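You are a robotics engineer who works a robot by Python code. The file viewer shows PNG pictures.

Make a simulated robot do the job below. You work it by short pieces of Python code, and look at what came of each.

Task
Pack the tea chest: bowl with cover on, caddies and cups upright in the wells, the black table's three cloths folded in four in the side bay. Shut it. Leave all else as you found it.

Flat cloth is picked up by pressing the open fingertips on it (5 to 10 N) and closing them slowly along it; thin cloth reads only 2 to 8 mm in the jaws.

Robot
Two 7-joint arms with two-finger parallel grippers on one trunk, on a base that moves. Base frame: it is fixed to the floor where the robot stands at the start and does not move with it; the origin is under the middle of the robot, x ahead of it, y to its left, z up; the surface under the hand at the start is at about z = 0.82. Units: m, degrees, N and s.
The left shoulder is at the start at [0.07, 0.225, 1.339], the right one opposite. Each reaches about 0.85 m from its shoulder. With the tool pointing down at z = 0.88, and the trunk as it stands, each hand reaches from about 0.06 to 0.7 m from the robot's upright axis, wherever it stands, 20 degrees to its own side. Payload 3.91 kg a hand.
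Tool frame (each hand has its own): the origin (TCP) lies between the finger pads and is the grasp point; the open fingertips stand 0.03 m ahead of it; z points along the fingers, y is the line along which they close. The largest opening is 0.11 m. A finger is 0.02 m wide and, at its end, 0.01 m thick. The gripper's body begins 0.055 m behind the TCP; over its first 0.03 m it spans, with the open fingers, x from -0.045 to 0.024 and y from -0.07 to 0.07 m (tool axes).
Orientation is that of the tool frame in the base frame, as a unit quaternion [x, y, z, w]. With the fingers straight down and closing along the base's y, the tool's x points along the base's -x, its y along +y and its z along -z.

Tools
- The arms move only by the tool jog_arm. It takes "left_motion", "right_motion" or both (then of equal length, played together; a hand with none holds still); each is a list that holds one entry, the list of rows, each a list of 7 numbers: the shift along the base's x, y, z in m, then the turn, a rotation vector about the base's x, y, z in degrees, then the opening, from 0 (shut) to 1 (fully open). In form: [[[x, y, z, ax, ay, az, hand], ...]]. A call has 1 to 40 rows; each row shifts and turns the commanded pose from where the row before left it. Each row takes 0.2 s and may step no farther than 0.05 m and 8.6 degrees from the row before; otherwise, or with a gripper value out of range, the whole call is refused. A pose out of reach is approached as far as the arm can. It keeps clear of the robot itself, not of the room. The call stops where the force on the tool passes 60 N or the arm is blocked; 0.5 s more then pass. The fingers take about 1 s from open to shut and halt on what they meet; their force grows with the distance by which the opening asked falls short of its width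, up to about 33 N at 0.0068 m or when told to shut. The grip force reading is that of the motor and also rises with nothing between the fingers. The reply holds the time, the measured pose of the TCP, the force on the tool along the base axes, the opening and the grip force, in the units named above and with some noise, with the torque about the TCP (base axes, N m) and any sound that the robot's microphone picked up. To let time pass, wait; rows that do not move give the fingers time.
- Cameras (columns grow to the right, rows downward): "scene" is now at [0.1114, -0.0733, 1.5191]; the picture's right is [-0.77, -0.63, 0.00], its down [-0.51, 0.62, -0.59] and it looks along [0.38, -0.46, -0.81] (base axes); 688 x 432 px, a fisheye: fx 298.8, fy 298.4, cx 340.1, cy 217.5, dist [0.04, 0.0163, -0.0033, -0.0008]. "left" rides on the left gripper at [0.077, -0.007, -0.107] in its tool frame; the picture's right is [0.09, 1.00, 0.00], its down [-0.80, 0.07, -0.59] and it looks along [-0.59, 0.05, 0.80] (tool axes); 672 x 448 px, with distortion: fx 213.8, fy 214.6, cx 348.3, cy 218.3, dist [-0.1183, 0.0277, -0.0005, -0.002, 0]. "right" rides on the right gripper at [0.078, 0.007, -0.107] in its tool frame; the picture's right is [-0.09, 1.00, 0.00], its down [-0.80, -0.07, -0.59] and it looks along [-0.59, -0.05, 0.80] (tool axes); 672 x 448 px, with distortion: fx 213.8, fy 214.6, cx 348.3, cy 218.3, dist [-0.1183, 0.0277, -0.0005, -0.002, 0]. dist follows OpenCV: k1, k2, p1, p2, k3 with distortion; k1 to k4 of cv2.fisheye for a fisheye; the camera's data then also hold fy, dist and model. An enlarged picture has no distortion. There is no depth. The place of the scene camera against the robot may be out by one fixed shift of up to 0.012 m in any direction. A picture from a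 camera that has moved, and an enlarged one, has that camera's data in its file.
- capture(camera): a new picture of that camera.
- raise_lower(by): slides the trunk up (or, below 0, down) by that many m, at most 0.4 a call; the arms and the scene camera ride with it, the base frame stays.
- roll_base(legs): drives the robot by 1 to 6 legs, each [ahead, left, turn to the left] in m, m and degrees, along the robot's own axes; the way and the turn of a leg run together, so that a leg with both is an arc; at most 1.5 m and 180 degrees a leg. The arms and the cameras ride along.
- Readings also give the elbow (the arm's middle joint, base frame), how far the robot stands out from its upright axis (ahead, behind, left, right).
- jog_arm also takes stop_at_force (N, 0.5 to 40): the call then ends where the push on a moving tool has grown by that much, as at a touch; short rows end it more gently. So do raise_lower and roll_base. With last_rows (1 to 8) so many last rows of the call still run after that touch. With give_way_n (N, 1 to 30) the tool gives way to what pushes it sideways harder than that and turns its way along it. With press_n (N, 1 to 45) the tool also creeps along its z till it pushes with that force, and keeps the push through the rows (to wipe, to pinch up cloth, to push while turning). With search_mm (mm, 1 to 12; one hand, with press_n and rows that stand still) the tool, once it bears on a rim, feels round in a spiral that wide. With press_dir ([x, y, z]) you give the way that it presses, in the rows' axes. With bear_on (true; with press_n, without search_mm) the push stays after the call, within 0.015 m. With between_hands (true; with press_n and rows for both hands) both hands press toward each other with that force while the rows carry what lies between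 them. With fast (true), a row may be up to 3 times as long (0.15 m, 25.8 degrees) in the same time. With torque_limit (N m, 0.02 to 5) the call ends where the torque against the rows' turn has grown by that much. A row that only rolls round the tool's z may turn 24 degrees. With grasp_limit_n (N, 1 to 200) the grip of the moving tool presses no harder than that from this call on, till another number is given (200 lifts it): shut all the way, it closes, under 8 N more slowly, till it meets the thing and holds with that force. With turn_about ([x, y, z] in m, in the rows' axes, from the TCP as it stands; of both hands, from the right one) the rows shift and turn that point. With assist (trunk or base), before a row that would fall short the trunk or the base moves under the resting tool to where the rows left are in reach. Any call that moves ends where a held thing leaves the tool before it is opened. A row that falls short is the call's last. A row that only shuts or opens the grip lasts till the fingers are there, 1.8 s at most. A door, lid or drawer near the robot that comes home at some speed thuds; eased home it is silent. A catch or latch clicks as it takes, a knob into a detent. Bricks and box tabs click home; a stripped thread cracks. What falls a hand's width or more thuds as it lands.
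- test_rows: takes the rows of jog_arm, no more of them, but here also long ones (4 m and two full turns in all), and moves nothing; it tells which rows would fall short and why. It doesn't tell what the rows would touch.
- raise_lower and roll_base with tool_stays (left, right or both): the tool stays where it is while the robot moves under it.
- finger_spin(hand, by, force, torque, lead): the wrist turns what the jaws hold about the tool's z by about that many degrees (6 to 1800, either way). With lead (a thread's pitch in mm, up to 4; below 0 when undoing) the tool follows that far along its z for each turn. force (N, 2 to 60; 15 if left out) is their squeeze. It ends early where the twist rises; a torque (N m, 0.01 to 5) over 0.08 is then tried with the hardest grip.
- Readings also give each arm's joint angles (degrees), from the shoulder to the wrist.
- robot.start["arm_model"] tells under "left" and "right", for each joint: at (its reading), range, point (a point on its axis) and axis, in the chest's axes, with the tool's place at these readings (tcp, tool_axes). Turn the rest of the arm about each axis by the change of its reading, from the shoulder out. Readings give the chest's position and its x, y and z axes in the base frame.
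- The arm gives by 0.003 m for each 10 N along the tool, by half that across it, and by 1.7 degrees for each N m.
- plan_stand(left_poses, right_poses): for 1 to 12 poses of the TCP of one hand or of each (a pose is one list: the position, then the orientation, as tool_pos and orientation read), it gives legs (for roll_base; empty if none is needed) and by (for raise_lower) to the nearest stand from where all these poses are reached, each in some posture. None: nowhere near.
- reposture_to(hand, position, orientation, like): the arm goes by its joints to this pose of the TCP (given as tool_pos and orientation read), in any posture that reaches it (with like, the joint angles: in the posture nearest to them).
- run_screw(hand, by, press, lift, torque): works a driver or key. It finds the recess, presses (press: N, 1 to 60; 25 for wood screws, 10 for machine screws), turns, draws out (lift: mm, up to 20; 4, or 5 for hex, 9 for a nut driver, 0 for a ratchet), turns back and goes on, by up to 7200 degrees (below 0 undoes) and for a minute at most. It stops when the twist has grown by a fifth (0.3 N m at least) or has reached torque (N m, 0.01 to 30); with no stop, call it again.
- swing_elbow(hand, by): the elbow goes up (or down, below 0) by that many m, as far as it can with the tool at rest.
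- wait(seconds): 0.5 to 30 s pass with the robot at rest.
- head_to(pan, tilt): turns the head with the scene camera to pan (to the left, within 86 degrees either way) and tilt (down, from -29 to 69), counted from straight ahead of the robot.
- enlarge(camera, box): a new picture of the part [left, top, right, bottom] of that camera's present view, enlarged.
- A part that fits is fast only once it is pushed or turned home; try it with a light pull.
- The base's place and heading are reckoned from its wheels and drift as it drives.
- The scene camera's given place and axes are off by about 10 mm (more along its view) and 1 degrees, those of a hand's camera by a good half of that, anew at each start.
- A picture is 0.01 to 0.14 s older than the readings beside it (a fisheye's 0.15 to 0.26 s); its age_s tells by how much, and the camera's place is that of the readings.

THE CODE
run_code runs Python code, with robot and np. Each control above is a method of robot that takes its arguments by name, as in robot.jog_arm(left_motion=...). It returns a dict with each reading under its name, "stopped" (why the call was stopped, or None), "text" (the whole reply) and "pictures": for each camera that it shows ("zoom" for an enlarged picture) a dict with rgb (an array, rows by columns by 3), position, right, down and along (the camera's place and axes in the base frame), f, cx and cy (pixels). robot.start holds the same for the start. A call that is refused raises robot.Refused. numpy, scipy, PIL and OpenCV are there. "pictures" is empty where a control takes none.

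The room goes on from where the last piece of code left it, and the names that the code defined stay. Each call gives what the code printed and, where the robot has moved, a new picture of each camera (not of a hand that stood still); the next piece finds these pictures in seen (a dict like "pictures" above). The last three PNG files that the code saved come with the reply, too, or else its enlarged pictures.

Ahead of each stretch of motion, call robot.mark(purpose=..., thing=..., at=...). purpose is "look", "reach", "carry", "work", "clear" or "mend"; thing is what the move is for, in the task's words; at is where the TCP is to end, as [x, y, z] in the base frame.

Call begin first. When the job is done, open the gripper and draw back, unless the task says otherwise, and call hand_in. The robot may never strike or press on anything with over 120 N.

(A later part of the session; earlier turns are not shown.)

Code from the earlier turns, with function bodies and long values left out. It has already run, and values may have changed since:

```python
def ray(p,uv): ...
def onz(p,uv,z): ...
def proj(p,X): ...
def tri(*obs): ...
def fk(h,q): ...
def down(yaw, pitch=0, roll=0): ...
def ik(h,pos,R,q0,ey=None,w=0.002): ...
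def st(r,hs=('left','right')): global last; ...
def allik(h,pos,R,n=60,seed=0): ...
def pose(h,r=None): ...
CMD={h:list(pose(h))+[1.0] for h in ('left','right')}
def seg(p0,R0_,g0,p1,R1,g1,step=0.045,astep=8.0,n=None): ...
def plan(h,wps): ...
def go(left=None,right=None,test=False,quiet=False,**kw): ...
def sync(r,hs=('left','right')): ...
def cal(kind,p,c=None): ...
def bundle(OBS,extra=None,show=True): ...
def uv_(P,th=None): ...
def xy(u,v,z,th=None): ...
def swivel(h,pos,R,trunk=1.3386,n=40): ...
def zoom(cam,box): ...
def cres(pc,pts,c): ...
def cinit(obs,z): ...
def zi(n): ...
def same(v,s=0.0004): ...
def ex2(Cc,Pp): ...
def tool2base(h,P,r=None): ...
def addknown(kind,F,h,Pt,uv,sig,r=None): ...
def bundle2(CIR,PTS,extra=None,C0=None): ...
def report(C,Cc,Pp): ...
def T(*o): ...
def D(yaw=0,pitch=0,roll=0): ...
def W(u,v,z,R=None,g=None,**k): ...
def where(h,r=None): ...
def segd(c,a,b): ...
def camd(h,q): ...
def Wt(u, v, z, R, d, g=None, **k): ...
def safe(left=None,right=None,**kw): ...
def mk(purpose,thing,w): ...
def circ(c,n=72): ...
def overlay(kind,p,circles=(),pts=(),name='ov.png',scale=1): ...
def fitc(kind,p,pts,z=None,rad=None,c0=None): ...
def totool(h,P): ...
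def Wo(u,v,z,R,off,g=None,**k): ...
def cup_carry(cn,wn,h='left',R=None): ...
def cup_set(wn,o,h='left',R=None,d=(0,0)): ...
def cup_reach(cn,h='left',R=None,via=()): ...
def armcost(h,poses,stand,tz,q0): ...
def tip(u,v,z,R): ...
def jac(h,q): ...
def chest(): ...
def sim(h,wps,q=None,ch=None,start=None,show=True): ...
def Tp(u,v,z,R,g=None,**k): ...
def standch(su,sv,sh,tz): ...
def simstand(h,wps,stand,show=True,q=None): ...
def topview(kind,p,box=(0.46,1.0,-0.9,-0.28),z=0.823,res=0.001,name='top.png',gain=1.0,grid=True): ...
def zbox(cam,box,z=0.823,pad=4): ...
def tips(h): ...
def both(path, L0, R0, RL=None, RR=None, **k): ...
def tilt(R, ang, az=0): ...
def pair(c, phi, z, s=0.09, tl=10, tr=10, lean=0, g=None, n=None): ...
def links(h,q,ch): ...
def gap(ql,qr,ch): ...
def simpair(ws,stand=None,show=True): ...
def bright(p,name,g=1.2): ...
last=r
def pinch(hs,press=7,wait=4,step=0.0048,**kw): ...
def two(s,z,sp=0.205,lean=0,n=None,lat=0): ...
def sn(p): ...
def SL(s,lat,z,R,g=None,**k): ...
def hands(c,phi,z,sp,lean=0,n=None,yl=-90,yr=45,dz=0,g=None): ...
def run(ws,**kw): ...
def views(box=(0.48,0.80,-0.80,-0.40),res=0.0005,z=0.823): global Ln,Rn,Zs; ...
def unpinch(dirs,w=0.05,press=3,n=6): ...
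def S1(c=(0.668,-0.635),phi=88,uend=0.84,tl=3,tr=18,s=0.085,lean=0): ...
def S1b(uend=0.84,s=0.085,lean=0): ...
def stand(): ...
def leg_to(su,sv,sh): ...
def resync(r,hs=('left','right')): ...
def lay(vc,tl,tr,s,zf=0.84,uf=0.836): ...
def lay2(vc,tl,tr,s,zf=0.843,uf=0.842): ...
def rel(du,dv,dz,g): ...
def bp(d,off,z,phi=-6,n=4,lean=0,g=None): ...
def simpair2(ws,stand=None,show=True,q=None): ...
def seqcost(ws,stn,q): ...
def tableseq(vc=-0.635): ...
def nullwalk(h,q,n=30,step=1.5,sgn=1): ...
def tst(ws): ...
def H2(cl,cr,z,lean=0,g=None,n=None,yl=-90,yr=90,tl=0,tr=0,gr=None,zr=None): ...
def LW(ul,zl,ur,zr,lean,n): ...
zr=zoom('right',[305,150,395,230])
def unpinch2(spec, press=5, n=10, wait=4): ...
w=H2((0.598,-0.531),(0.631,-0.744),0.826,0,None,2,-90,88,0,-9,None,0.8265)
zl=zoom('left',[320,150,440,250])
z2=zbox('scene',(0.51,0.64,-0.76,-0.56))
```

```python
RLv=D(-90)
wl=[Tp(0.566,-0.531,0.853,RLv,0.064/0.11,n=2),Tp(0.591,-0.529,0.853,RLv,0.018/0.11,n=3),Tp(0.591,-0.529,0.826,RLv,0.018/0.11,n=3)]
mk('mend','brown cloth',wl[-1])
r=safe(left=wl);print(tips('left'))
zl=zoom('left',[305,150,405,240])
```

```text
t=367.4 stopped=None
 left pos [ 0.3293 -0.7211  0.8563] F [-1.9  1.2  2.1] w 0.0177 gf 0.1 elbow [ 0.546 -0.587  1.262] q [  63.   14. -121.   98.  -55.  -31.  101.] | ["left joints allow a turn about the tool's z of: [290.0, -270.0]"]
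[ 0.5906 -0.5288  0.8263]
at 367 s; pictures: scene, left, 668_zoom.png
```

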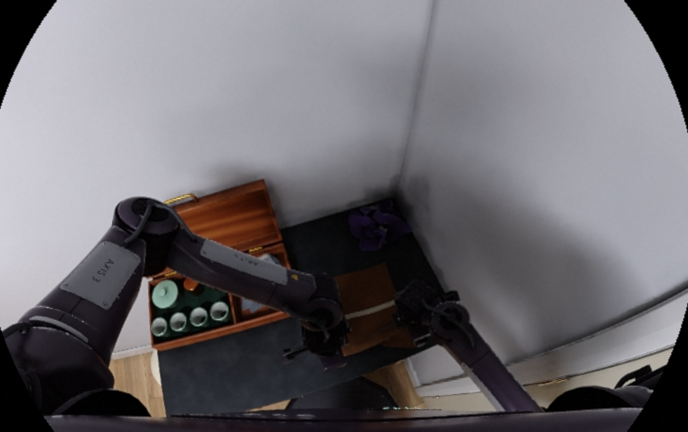

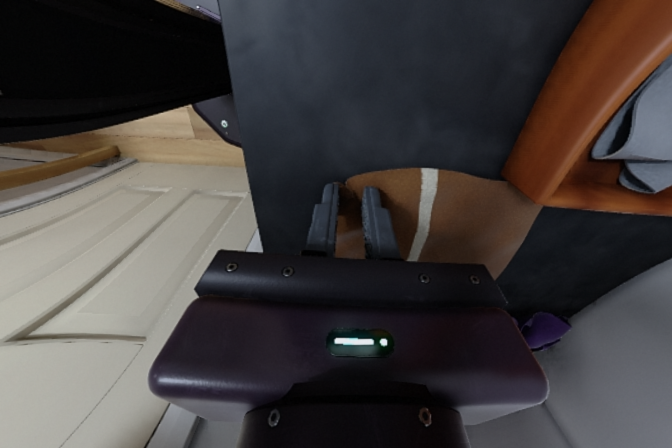

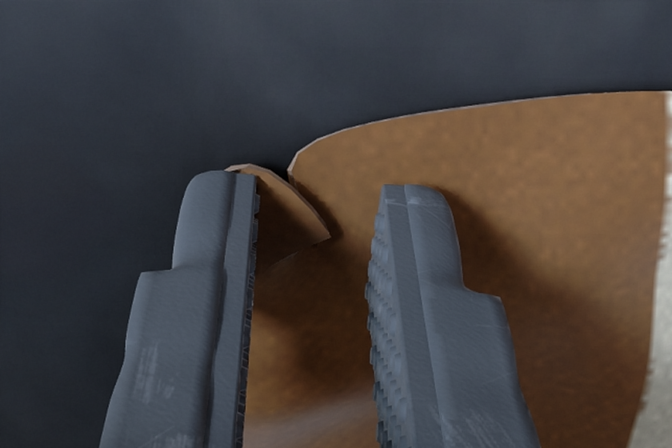

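```python
zl=zoom('left',[325,170,375,215]);bright(zl,'a.png',1.3)
z2=zbox('scene',(0.51,0.64,-0.76,-0.50));bright(z2,'b.png',1.1)
```

```text
at 367 s; pictures: a.png, b.png
```

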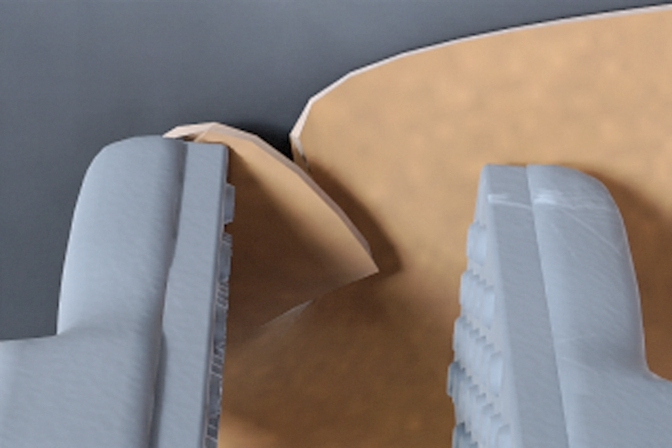

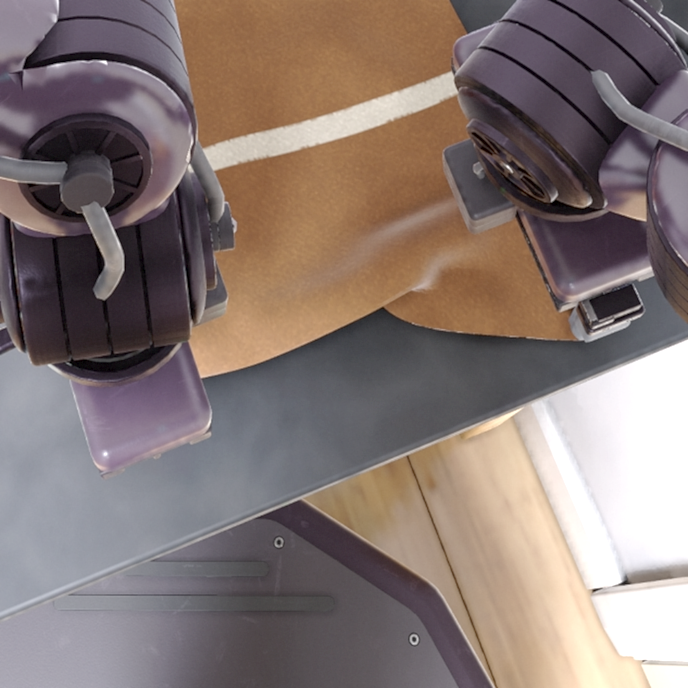

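```python
def unpinch2(spec,press=7,n=10,wait=5):
    a={}
    for h,(az,w) in spec.items():
        w0=last[h+'_width'];g0=CMD[h][2];d=xy(np.cos(np.radians(az)),np.sin(np.radians(az)),0)*(w-w0)/2
        ws=np.linspace(w0,w,n+1)[1:]
        a[h+'_motion']=[[[0,0,0,0,0,0,g0]]*wait+[[d[0]/n,d[1]/n,0,0,0,0,float(x/0.11)] for x in ws]+[[0,0,0,0,0,0,w/0.11]]]
    r=robot.jog_arm(**a,press_n=press,press_dir=[0,0,-1]);st(r,tuple(spec));sync(r,tuple(spec))
    for h in spec: CMD[h][2]=spec[h][1]/0.11;print(h,tips(h))
    return r
r=unpinch2({'left':(180,0.068)},n=8)
views((0.5,0.85,-0.82,-0.47))
```

```text
t=370.4 stopped=None
 left pos [ 0.307  -0.7117  0.8528] F [ 2.7 -1.3 11. ] w 0.0678 gf 0.1 elbow [ 0.538 -0.588  1.251] q [  61.   13. -121.   98.  -55.  -33.  103.] | ["left joints allow a turn about the tool's z of: [290.0, -270.0]"]
left [ 0.5661 -0.5294  0.8228]
at 371 s; pictures: scene, left, a.png, b.png, c.png
```

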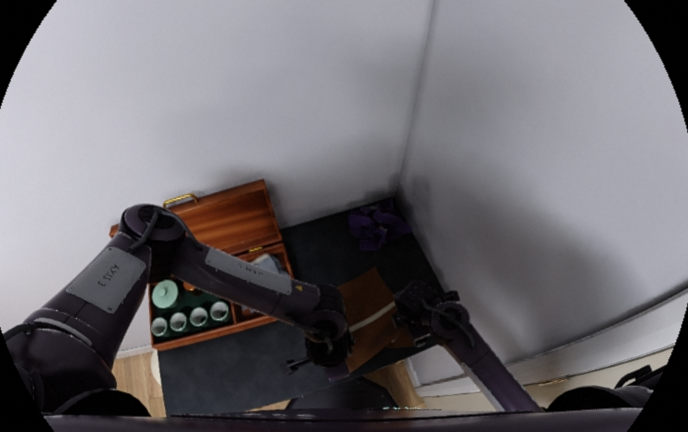

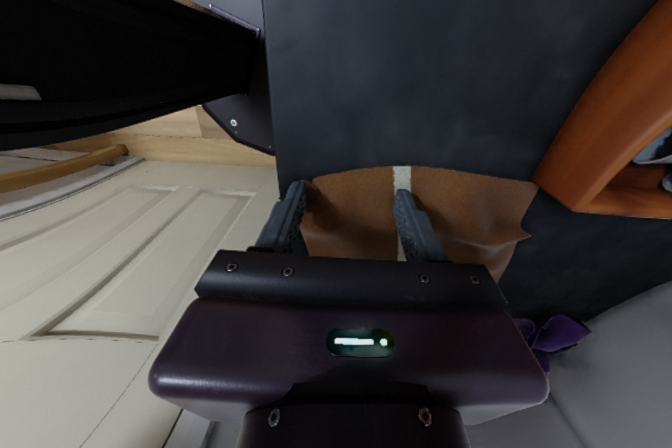

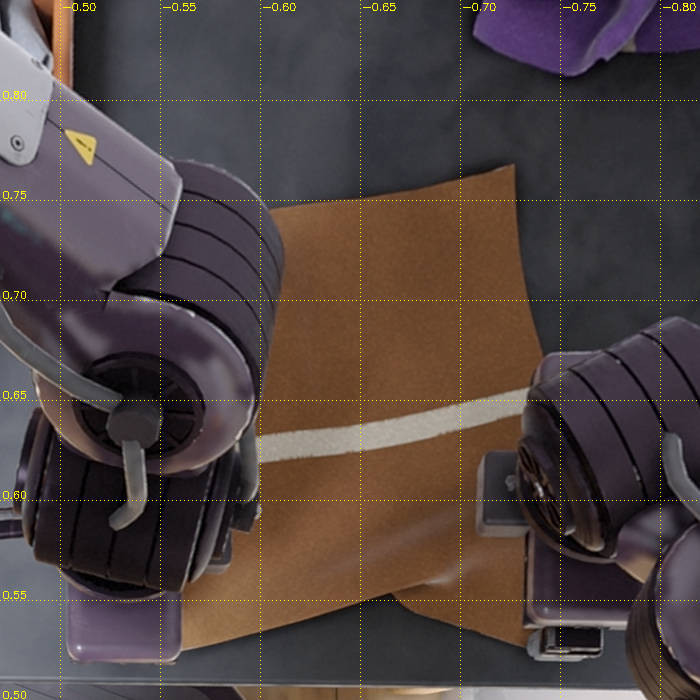

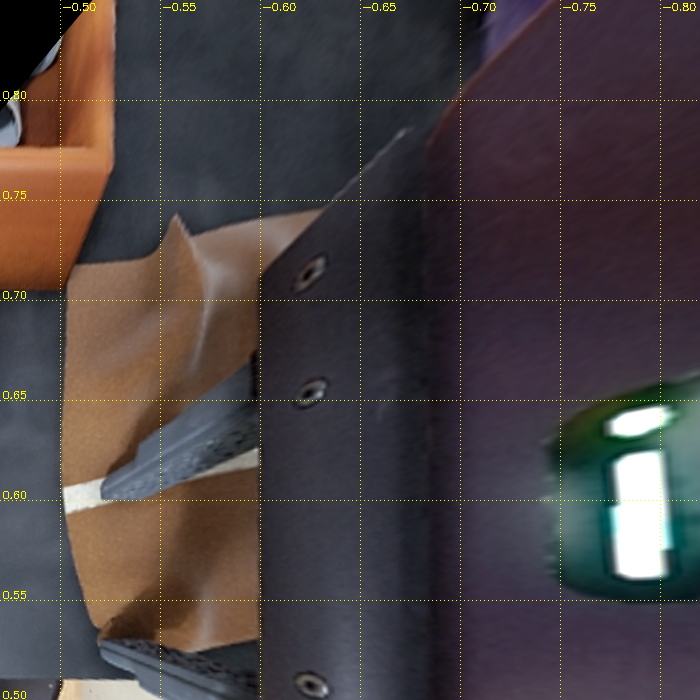

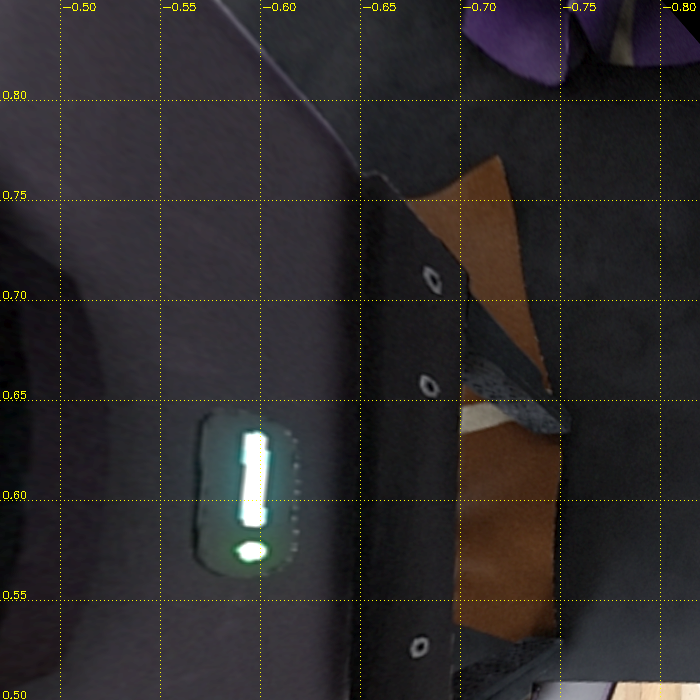

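```python
G=0.046/0.11
ws=[H2((0.566,-0.5294),(0.582,-0.7445),0.845,0,0.068/0.11,2,-90,88,0,-8,0.10/0.11),H2((0.598,-0.524),(0.643,-0.722),0.875,0,G,4,-79,101,0,-4)]
simpair2(ws)
mk('reach','brown cloth',ws[-1][1])
if tst(ws):
    r=run(ws);print(tips('left'),tips('right'))
    views((0.49,0.80,-0.80,-0.47))
```

```text
l [62, 13, -119, 101, -60, -33, 106] cam 0.114 err 0.000 | r [-16, 17, -21, 105, -18, -85, -65] cam 0.108 err 0.000 wall 0.044 elb [0.23, -0.76, 1.12] | gap 0.069
 l [65, 19, -115, 105, -64, -31, 116] cam 0.114 err 0.000 | r [-8, 6, -17, 101, -26, -91, -78] cam 0.108 err 0.000 wall 0.046 elb [0.29, -0.72, 1.11] | gap 0.072
6 every row is in reach
t=372.8 stopped=None
 left pos [ 0.3394 -0.7188  0.9018] F [-2.3  2.1  1.5] w 0.0462 gf 0.0 elbow [ 0.563 -0.569  1.274] q [  64.   19. -114.  106.  -64.  -32.  115.]
 right pos [ 0.3016 -0.917   0.9053] F [ 1.  -1.   0.3] w 0.0465 gf 0.1 elbow [-0.028 -0.777  1.107] q [ -9.   6. -17. 102. -26. -91. -77.] | ["left joints allow a turn about the tool's z of: [310.0, -70.0]", "right joints allow a turn about the tool's z of: [330.0, -140.0]"]
[ 0.5988 -0.5227  0.8718] [ 0.6438 -0.7216  0.8754]
at 373 s; pictures: scene, right, left, a.png, b.png, c.png
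```

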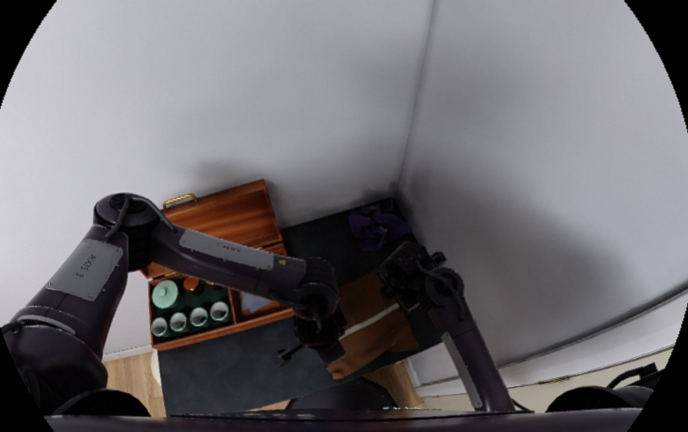

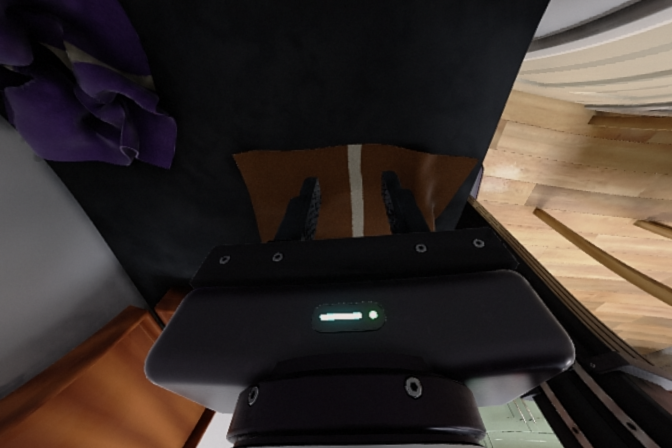

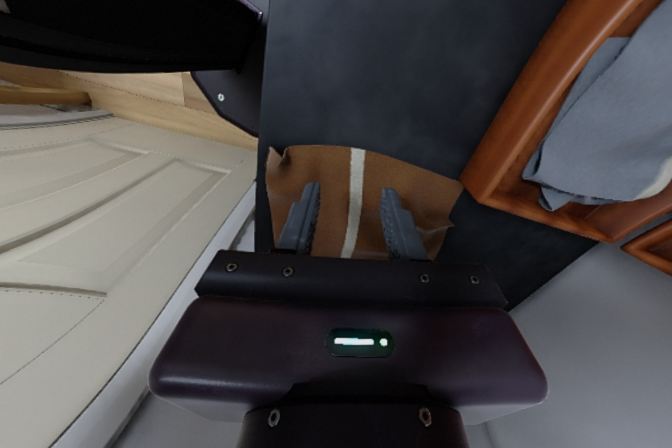

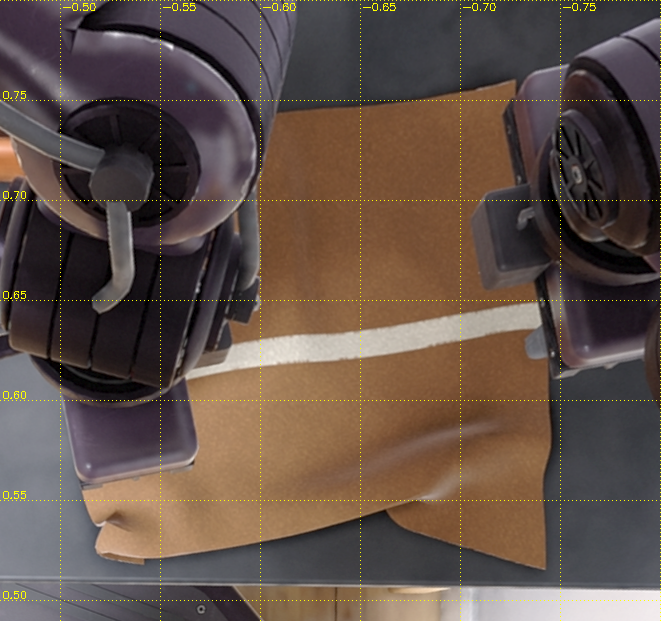

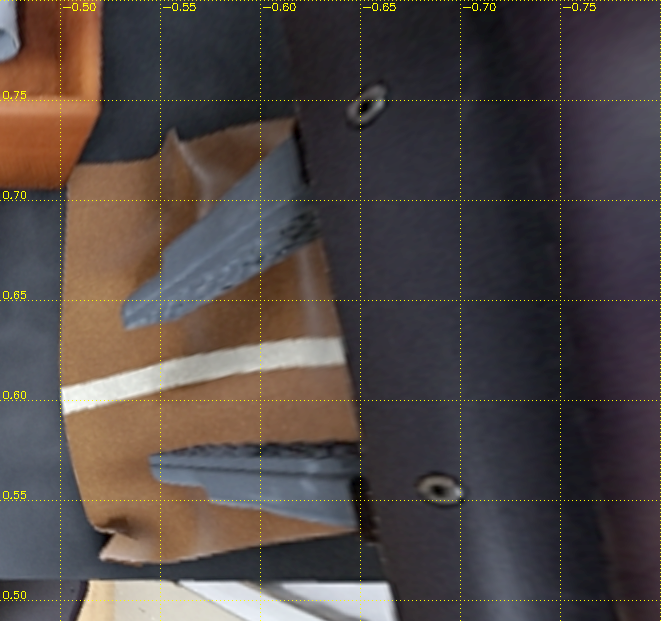

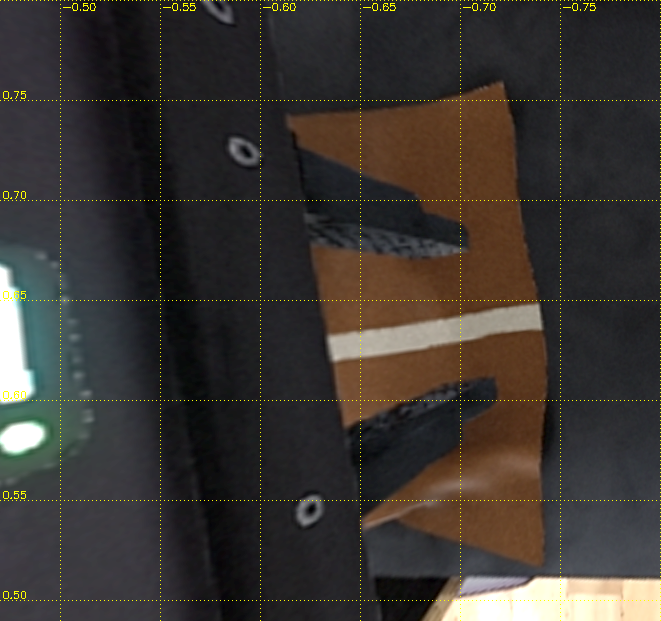

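```python
cl,cr=(0.599,-0.522),(0.634,-0.721)
w=H2(cl,cr,0.826,0,G,4,-77,98,0,-3)
r=run([w]);print(tips('left'),tips('right'))
mk('work','brown cloth',w[1])
r=pinch(('left','right'),press=7,wait=4,press_dir=[0,0,-1])
```

```text
t=374.1 stopped=None
 left pos [ 0.3404 -0.7171  0.8522] F [ 0.2 -0.8  2.4] w 0.0462 gf 0.3 elbow [ 0.55  -0.568  1.252] q [  60.   18. -118.   97.  -56.  -33.  110.]
 right pos [ 0.2933 -0.9138  0.856 ] F [ 0.  -1.4  1.8] w 0.0465 gf 0.0 elbow [-0.037 -0.789  1.11 ] q [ -8.   9. -20.  94. -24. -82. -74.] | ["left joints allow a turn about the tool's z of: [300.0, -260.0]", "right joints allow a turn about the tool's z of: [180.0, -220.0]"]
[ 0.5991 -0.5206  0.8222] [ 0.6348 -0.7214  0.826 ]
t=382.8 stopped=None
 left pos [ 0.3405 -0.717   0.8516] F [-1.6  0.7  7.3] w 0.0030 gf 4.9 elbow [ 0.551 -0.566  1.252] q [  60.   18. -117.   97.  -56.  -33.  109.]
 right pos [ 0.2932 -0.9136  0.8516] F [-0.9 -0.9  7.5] w 0.0030 gf 3.0 elbow [-0.036 -0.79   1.11 ] q [ -8.   9. -20.  93. -24. -82. -73.] | ["left joints allow a turn about the tool's z of: [300.0, -260.0]", "right joints allow a turn about the tool's z of: [180.0, -220.0]"]
left tips [ 0.5991 -0.5205  0.8216]
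right tips [ 0.6346 -0.7212  0.8216]
at 383 s; pictures: scene, right, left
```

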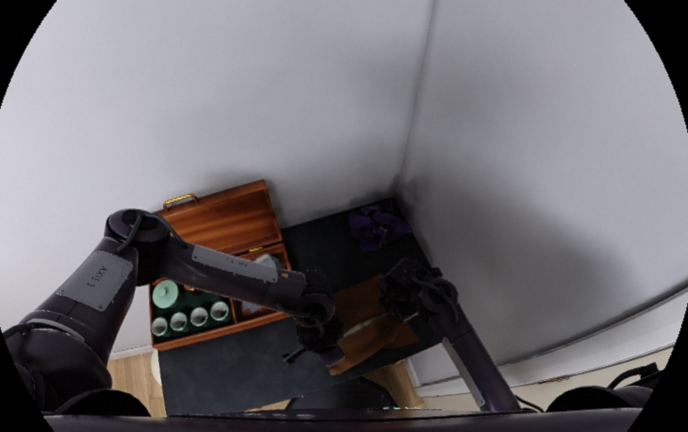

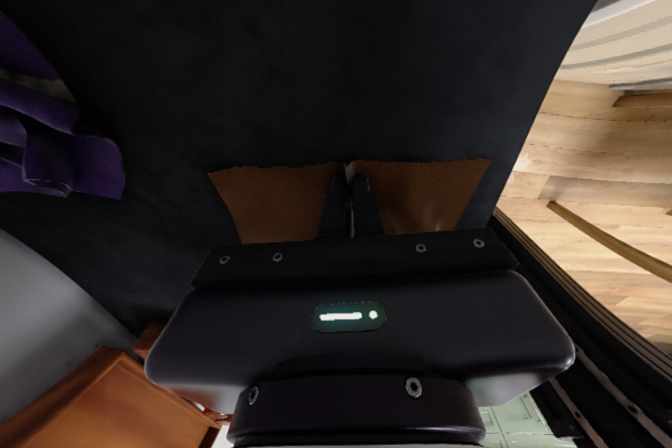

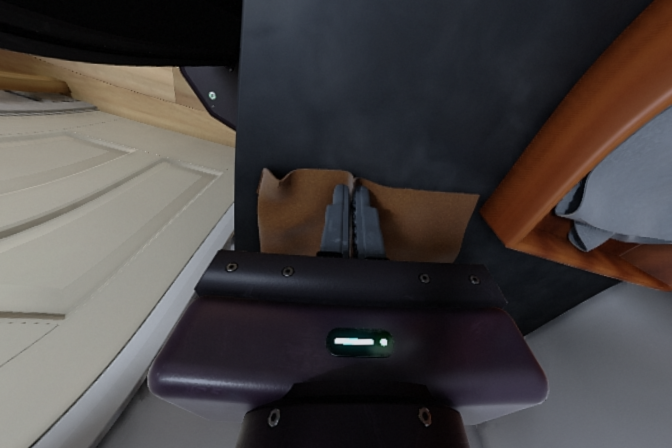

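```python
sp=0.2035
def HP(c,phi,z,lean=0,n=None,g=None,tr=-2,sp_=None):
    e=np.array([np.sin(np.radians(phi)),np.cos(np.radians(phi))])*(sp_ or sp)/2;c=np.array(c,float)
    return H2(tuple(c+e),tuple(c-e),z,lean,g,n,-90-phi,90-phi-1,0,tr)
ws=[HP((0.635,-0.632),-8,0.87,0,3),HP((0.70,-0.64),-3,0.915,3,4),HP((0.745,-0.64),0,0.948,6,3)]
simpair2(ws)
mk('work','brown cloth',ws[-1][1])
if tst(ws):
    r=run(ws);print(tips('left'),tips('right'))
    zs=zbox('scene',(0.68,0.82,-0.78,-0.50),z=0.88);zl=zoom('left',[270,90,430,240]);zr=zoom('right',[270,90,430,240])
```

```text
l [66, 19, -114, 101, -63, -28, 109] cam 0.114 err 0.000 | r [-7, 3, -12, 99, -28, -90, -77] cam 0.111 err 0.000 wall 0.040 elb [0.3, -0.71, 1.11] | gap 0.080
 l [74, 22, -111, 101, -67, -22, 101] cam 0.114 err 0.000 | r [0, -1, -10, 97, -25, -95, -77] cam 0.109 err 0.000 wall 0.031 elb [0.34, -0.7, 1.11] | gap 0.080
 l [80, 24, -110, 100, -69, -19, 95] cam 0.114 err 0.000 | r [6, -3, -10, 96, -24, -96, -75] cam 0.107 err 0.000 wall 0.030 elb [0.37, -0.7, 1.11] | gap 0.080
10 every row is in reach
t=385.8 stopped=None
 left pos [ 0.4651 -0.79    0.9759] F [-0.8  0.4  0.6] w 0.0030 gf 5.2 elbow [ 0.594 -0.562  1.348] q [  80.   25. -110.  102.  -69.  -21.   96.]
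 right pos [ 0.3828 -0.976   0.975 ] F [-1.2  1.   0.4] w 0.0025 gf 32.2 elbow [ 0.054 -0.796  1.109] q [  5.  -2. -11.  97. -24. -96. -74.] | ["left joints allow a turn about the tool's z of: [280.0, -80.0]", "right joints allow a turn about the tool's z of: [70.0, -100.0]"]
[ 0.7458 -0.5377  0.9461] [ 0.7446 -0.7424  0.9452]
at 387 s; pictures: scene, right, left, 695_zoom.png, 696_zoom.png, 697_zoom.png
```

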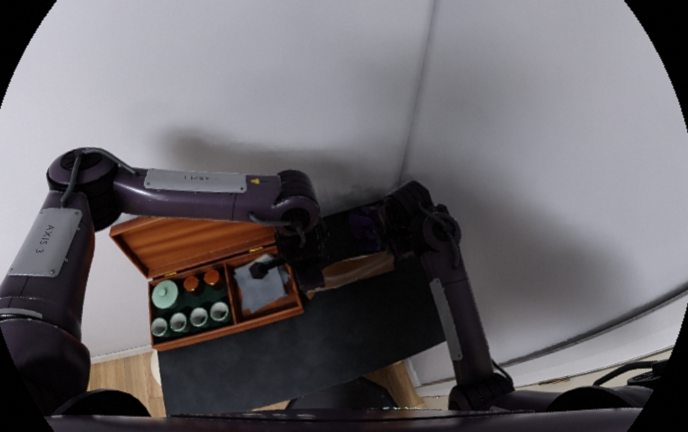

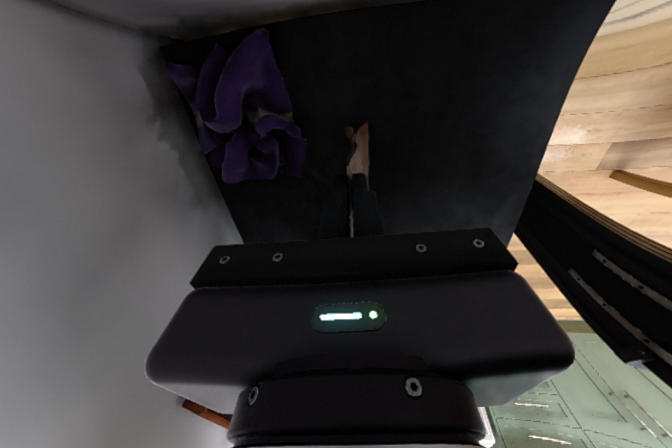

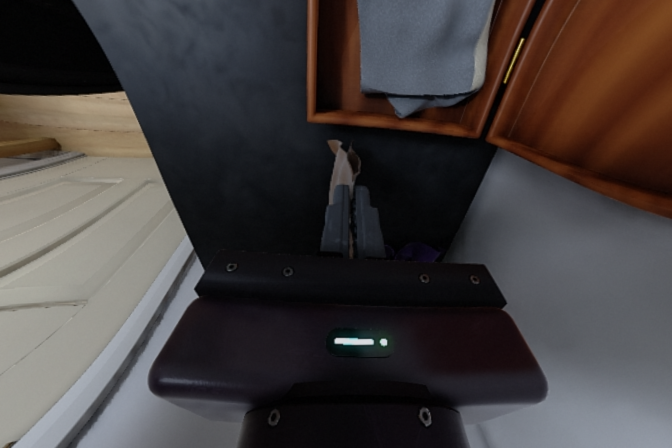

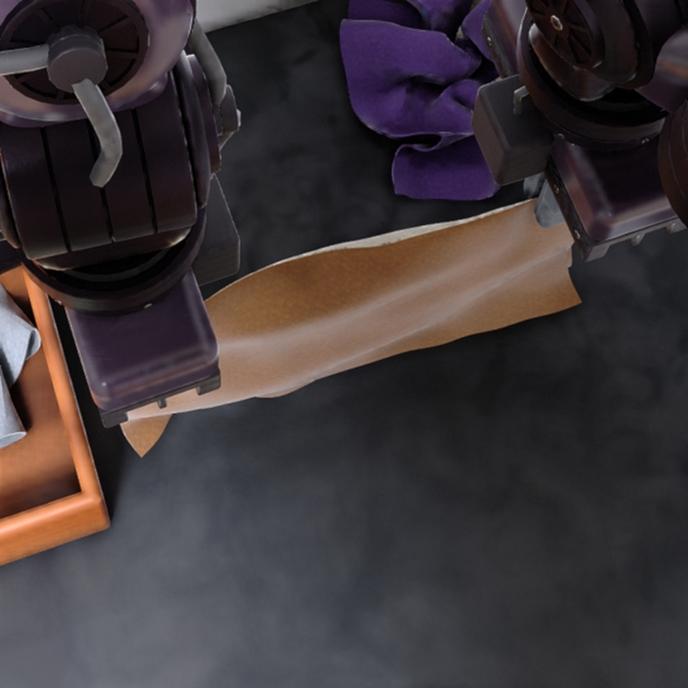

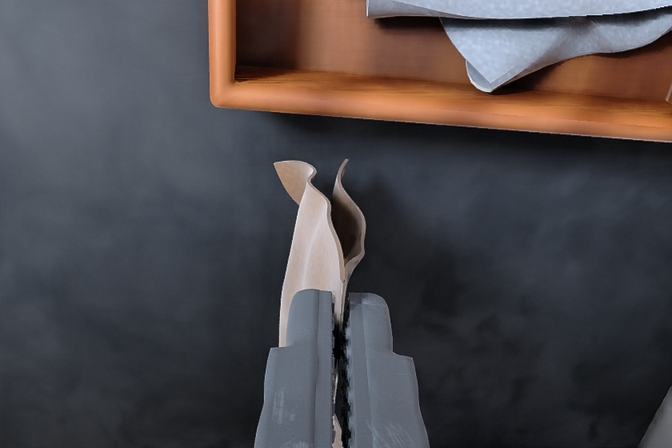

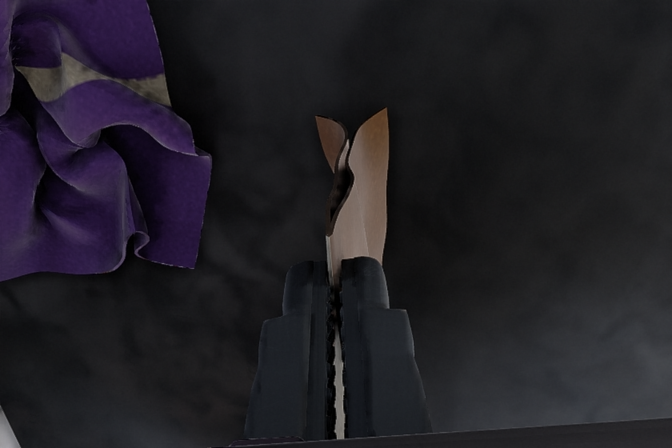

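```python
ws=[HP((0.775,-0.64),0,0.936,6,2),HP((0.735,-0.64),0,0.915,6,3),HP((0.69,-0.64),0,0.888,7,3),HP((0.652,-0.64),0,0.857,8,3),HP((0.624,-0.64),0,0.831,8,3)]
rel_=[HP((0.606,-0.64),0,0.831,8,3,g=0.04/0.11),HP((0.598,-0.64),0,0.885,5,3,g=0.04/0.11)]
simpair2(ws+rel_)
mk('work','brown cloth',ws[-1][1])
if tst(ws+rel_):
    r=run(ws);print(tips('left'),tips('right'))
    mk('clear','brown cloth',rel_[-1][1])
    r=run(rel_)
    views((0.53,0.80,-0.80,-0.47))
```

```text
l [79, 24, -110, 95, -66, -18, 90] cam 0.114 err 0.000 | r [11, -3, -12, 88, -23, -94, -74] cam 0.107 err 0.000 wall 0.030 elb [0.4, -0.71, 1.12] | gap 0.080
 l [76, 22, -112, 98, -65, -22, 94] cam 0.114 err 0.000 | r [4, 0, -12, 94, -24, -91, -73] cam 0.108 err 0.000 wall 0.030 elb [0.36, -0.71, 1.11] | gap 0.080
 l [72, 19, -114, 99, -64, -29, 99] cam 0.114 err 0.000 | r [-5, 4, -12, 99, -24, -86, -72] cam 0.109 err 0.000 wall 0.030 elb [0.31, -0.72, 1.11] | gap 0.080
 l [67, 15, -117, 98, -61, -35, 102] cam 0.114 err 0.000 | r [-12, 9, -14, 101, -23, -79, -70] cam 0.111 err 0.000 wall 0.030 elb [0.27, -0.73, 1.11] | gap 0.080
 l [63, 12, -119, 95, -59, -38, 103] cam 0.114 err 0.000 | r [-15, 13, -15, 101, -21, -73, -69] cam 0.112 err 0.000 wall 0.030 elb [0.24, -0.74, 1.12] | gap 0.080
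 l [61, 11, -120, 96, -60, -39, 105] cam 0.114 err 0.000 | r [-19, 14, -15, 104, -21, -72, -69] cam 0.113 err 0.000 wall 0.030 elb [0.23, -0.74, 1.12] | gap 0.080
 l [66, 14, -114, 105, -69, -35, 112] cam 0.114 err 0.000 | r [-21, 7, -8, 113, -27, -85, -72] cam 0.110 err 0.000 wall 0.030 elb [0.23, -0.7, 1.12] | gap 0.080
20 every row is in reach
t=391.1 stopped=None
 left pos [ 0.3522 -0.7422  0.8587] F [1.4 0.2 0.9] w 0.0030 gf 4.9 elbow [ 0.541 -0.594  1.26 ] q [  62.   13. -120.   96.  -58.  -38.  103.]
 right pos [ 0.2709 -0.9272  0.8587] F [ 0.2 -0.4  2.6] w 0.0025 gf 33.1 elbow [-0.078 -0.782  1.118] q [-15.  14. -16. 101. -22. -73. -67.] | ["left joints allow a turn about the tool's z of: [290.0, -270.0]", "right joints allow a turn about the tool's z of: [120.0, -220.0]"]
[ 0.6241 -0.5391  0.829 ] [ 0.6236 -0.7422  0.829 ]
t=393.0 stopped=None
 left pos [ 0.3301 -0.7307  0.9128] F [-2.1  1.9 -1.6] w 0.0400 gf 0.1 elbow [ 0.551 -0.589  1.272] q [  65.   15. -114.  106.  -69.  -37.  112.]
 right pos [ 0.2485 -0.9169  0.9128] F [-0.9 -0.7 -1.9] w 0.0405 gf 0.1 elbow [-0.078 -0.74   1.12 ] q [-21.   7.  -9. 113. -29. -85. -70.] | ["left joints allow a turn about the tool's z of: [300.0, -70.0]", "right joints allow a turn about the tool's z of: [340.0, -150.0]"]
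at 393 s; pictures: scene, right, left, a.png, b.png, c.png
```

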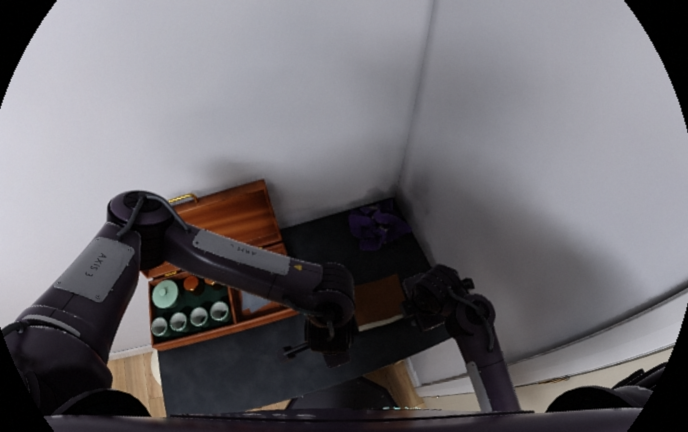

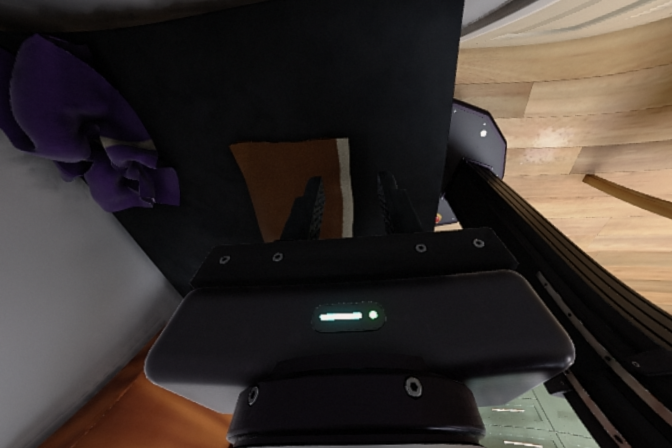

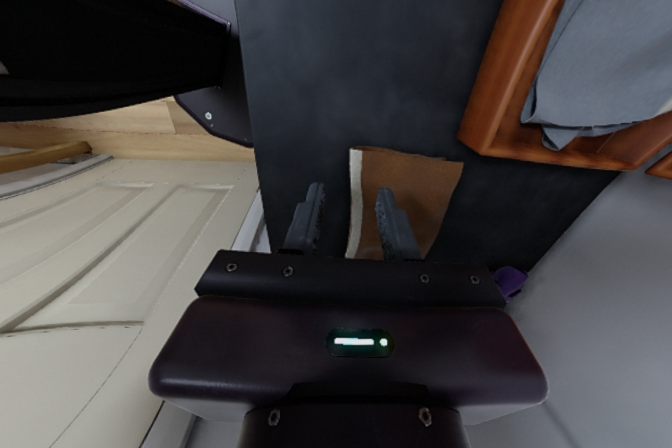

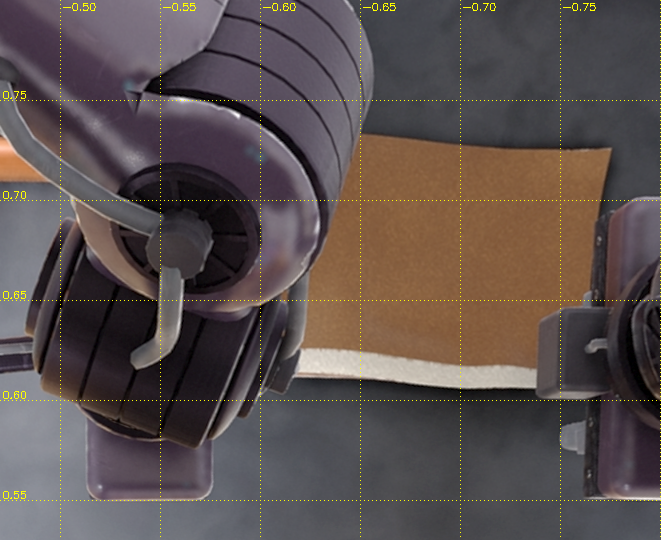

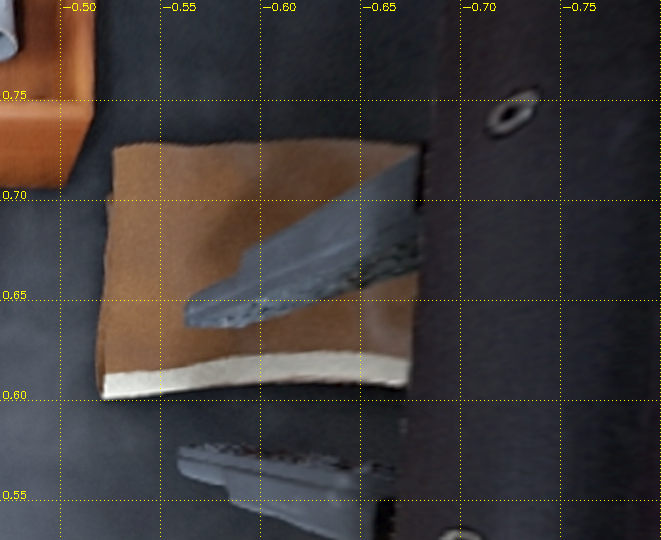

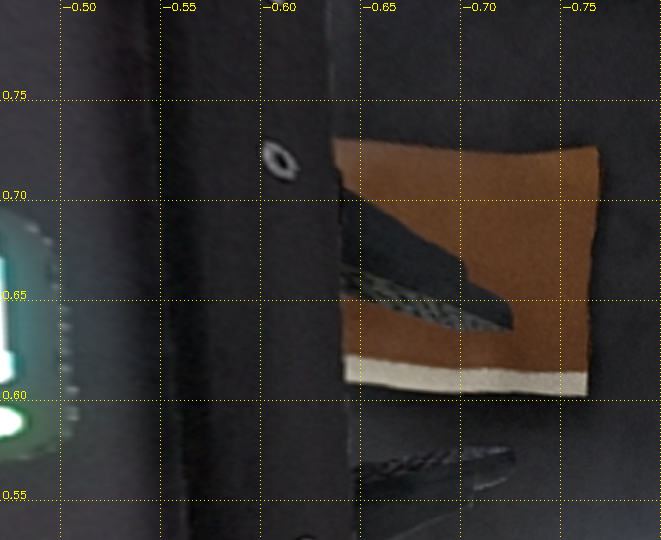

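```python
zl=zoom('left',[340,135,480,265]);zr=zoom('right',[220,125,370,250]);zs=zbox('scene',(0.59,0.75,-0.79,-0.6))
bright(zl,'a.png',1.1);bright(zr,'b.png',1.2);bright(zs,'c.png',1.1)
```

```text
at 393 s; pictures: a.png, b.png, c.png
```

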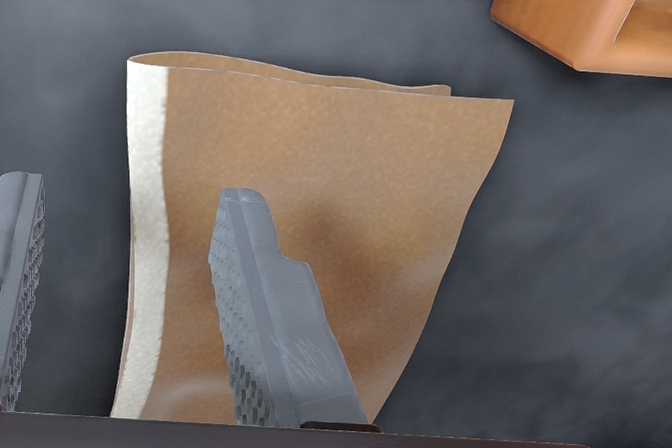

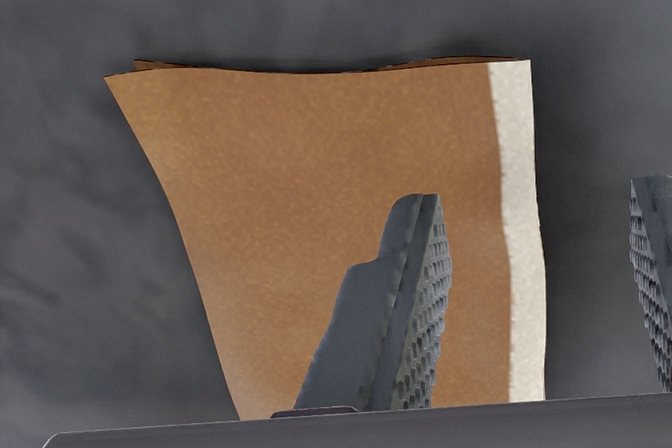

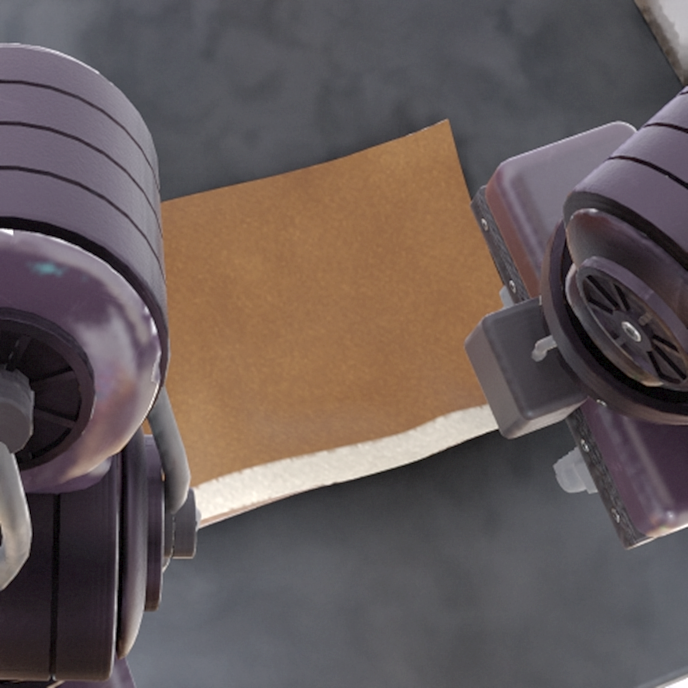

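```python
pl,pr,ps=cal('left',zl),cal('right',zr),cal('scene',zs)
print('L lower mid',uv_(onz(pl,[[165,52],[260,62],[450,86]],0.8222)).round(4).tolist(),'top far',uv_(onz(pl,[[514,100]],0.8235)).round(4),'fold',uv_(onz(pl,[[127,60]],0.827)).round(4))
print('R lower',uv_(onz(pr,[[134,60],[470,57]],0.8222)).round(4).tolist(),'top far',T((pr,(105,76)),(ps,(449,120))),'fold',uv_(onz(pr,[[530,60]],0.827)).round(4))
print('fold mid',uv_(onz(ps,[[250,506],[300,490]],0.828)).round(4).tolist())
```

```text
L lower mid [[0.6127, -0.5189, 0.8222], [0.6417, -0.5202, 0.8222], [0.7041, -0.5243, 0.8222]] top far [[ 0.7264 -0.5272  0.8235]] fold [[ 0.6012 -0.5202  0.827 ]]
R lower [[0.7159, -0.7714, 0.8222], [0.6184, -0.7642, 0.8222]] top far (array([ 0.7201, -0.7709,  0.8339]), [0.0016, 0.0016]) fold [[ 0.6014 -0.7632  0.827 ]]
fold mid [[0.6114, -0.6374, 0.828], [0.6103, -0.657, 0.828]]
at 393 s; pictures: none, as the robot has not moved
```

```python
c=(0.669,-0.6455);s=0.068;G=0.06/0.11;PH=93.4
def S2(tl,tr):
    a=[(Tp(0.66,-0.555,0.895,tilt(D(-125),6,-125),G,n=5),Tp(0.61,-0.71,0.895,tilt(D(55),4,55),G,n=5)),
       (Tp(0.705,-0.605,0.89,tilt(D(-160),tl,-160),G,n=5),Tp(0.62,-0.67,0.89,tilt(D(20),tr-3,20),G,n=5)),
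       pair(c,PH,0.865,s,tl,tr,g=G,n=4),pair(c,PH,0.829,s,tl,tr,g=G,n=3)]
    b=[pair(c,PH,0.925,s,tl,tr,n=4),pair((0.68,-0.635),68,0.955,s,tl,tr,n=4),pair((0.69,-0.625),42,0.965,s,tl,tr,n=4),pair((0.70,-0.62),20,0.965,s,tl,tr,n=4)]
    return a,b
for tl,tr in ((13,13),(16,10)):
    a,b=S2(tl,tr);print(tl,tr);simpair2(a+b);tst(a);tst(a+b)
```

```text
13 13
 l [74, 21, -116, 101, -56, -17, 61] cam 0.114 err 0.000 | r [-19, -1, -9, 112, -15, -91, -52] cam 0.097 err 0.000 wall 0.035 elb [0.25, -0.67, 1.12] | gap 0.083
 l [79, 11, -120, 81, -52, 6, 21] cam 0.114 err 0.000 | r [-22, 4, -21, 113, 4, -81, -24] cam 0.091 err 0.000 wall 0.071 elb [0.22, -0.69, 1.12] | gap 0.052
 l [77, -6, -128, 62, -52, 17, 0] cam 0.114 err 0.000 | r [-16, 10, -36, 106, 24, -74, -3] cam 0.091 err 0.000 wall 0.107 elb [0.24, -0.72, 1.12] | gap 0.019
 l [72, -9, -131, 53, -50, 19, -2] cam 0.114 err 0.000 | r [-17, 7, -33, 100, 21, -68, -4] cam 0.098 err 0.000 wall 0.113 elb [0.24, -0.7, 1.12] | gap 0.019
 l [85, -2, -123, 72, -56, 17, 4] cam 0.114 err 0.000 | r [-12, 16, -42, 116, 29, -84, -1] cam 0.083 err 0.000 wall 0.073 elb [0.25, -0.75, 1.12] | gap 0.018
 l [85, 12, -115, 86, -58, 9, 27] cam 0.114 err 0.000 | r [-17, 5, -28, 119, 13, -90, -27] cam 0.081 err 0.000 wall 0.079 elb [0.25, -0.7, 1.11] | gap 0.019
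 l [83, 22, -111, 96, -57, -1, 51] cam 0.114 err 0.000 | r [-14, -7, -18, 116, 1, -96, -54] cam 0.084 err 0.000 wall 0.117 elb [0.28, -0.65, 1.11] | gap 0.019
 l [80, 28, -108, 102, -57, -10, 72] cam 0.114 err 0.000 | r [-8, -13, -11, 109, -8, -101, -73] cam 0.096 err 0.000 wall 0.092 elb [0.32, -0.63, 1.12] | gap 0.019
17 every row is in reach
33 every row is in reach
16 10
 l [74, 21, -116, 101, -56, -17, 61] cam 0.114 err 0.000 | r [-19, -1, -9, 112, -15, -91, -52] cam 0.097 err 0.000 wall 0.035 elb [0.25, -0.67, 1.12] | gap 0.083
 l [78, 12, -120, 79, -51, 10, 19] cam 0.114 err 0.000 | r [-19, 6, -23, 112, 5, -85, -21] cam 0.085 err 0.000 wall 0.071 elb [0.23, -0.7, 1.12] | gap 0.052
 l [77, -7, -129, 59, -52, 22, -1] cam 0.114 err 0.000 | r [-14, 10, -36, 105, 21, -78, 0] cam 0.086 err 0.000 wall 0.105 elb [0.25, -0.72, 1.11] | gap 0.019
 l [71, -10, -132, 50, -50, 24, -4] cam 0.114 err 0.000 | r [-15, 7, -34, 99, 19, -72, -1] cam 0.094 err 0.000 wall 0.110 elb [0.25, -0.71, 1.11] | gap 0.019
 l [84, -2, -124, 70, -56, 22, 2] cam 0.114 err 0.000 | r [-11, 14, -40, 115, 24, -88, 2] cam 0.079 err 0.000 wall 0.077 elb [0.26, -0.75, 1.12] | gap 0.018
 l [85, 13, -115, 85, -57, 12, 25] cam 0.114 err 0.000 | r [-14, 6, -29, 118, 11, -93, -23] cam 0.075 err 0.000 wall 0.082 elb [0.26, -0.71, 1.11] | gap 0.019
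 l [82, 25, -110, 96, -55, 1, 49] cam 0.114 err 0.000 | r [-12, -4, -20, 115, -1, -98, -49] cam 0.077 err 0.000 wall 0.122 elb [0.29, -0.66, 1.11] | gap 0.019
 l [79, 30, -108, 104, -54, -9, 69] cam 0.114 err 0.000 | r [-7, -11, -14, 108, -9, -102, -68] cam 0.090 err 0.000 wall 0.098 elb [0.33, -0.64, 1.11] | gap 0.019
17 every row is in reach
33 every row is in reach
at 393 s; pictures: scene
```

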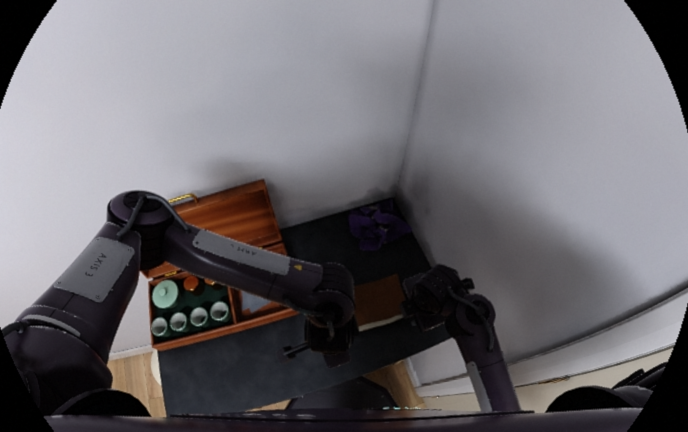

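```python
tl,tr=15,11
a,b=S2(tl,tr)
mk('reach','brown cloth',a[-1][1])
r=run(a);print(tips('left'),tips('right'))
zl=zoom('left',[180,110,520,270]);zr=zoom('right',[170,100,530,270])
topview('left',zl,(0.58,0.76,-0.79,-0.5),0.824,0.0003,'a.png');topview('right',zr,(0.58,0.76,-0.79,-0.5),0.826,0.0003,'b.png');bright(zl,'c.png',1.0)
```

```text
t=397.5 stopped=None
 left pos [ 0.3915 -0.8782  0.8557] F [-0.5  1.  -0.2] w 0.0602 gf 0.1 elbow [ 0.479 -0.679  1.291] q [  69.   -8. -126.   51.  -54.   18.   -7.]
 right pos [ 0.3186 -0.841   0.8565] F [ 0.1 -0.1  1.2] w 0.0602 gf 0.1 elbow [-0.055 -0.744  1.114] q [-16.   6. -34.  99.  22. -70.  -4.] | ["left joints allow a turn about the tool's z of: [180.0, -240.0]", "right joints allow a turn about the tool's z of: [50.0, -330.0]"]
[ 0.7025 -0.6476  0.8268] [ 0.6342 -0.6433  0.827 ]
at 398 s; pictures: scene, right, left, a.png, b.png, c.png
```

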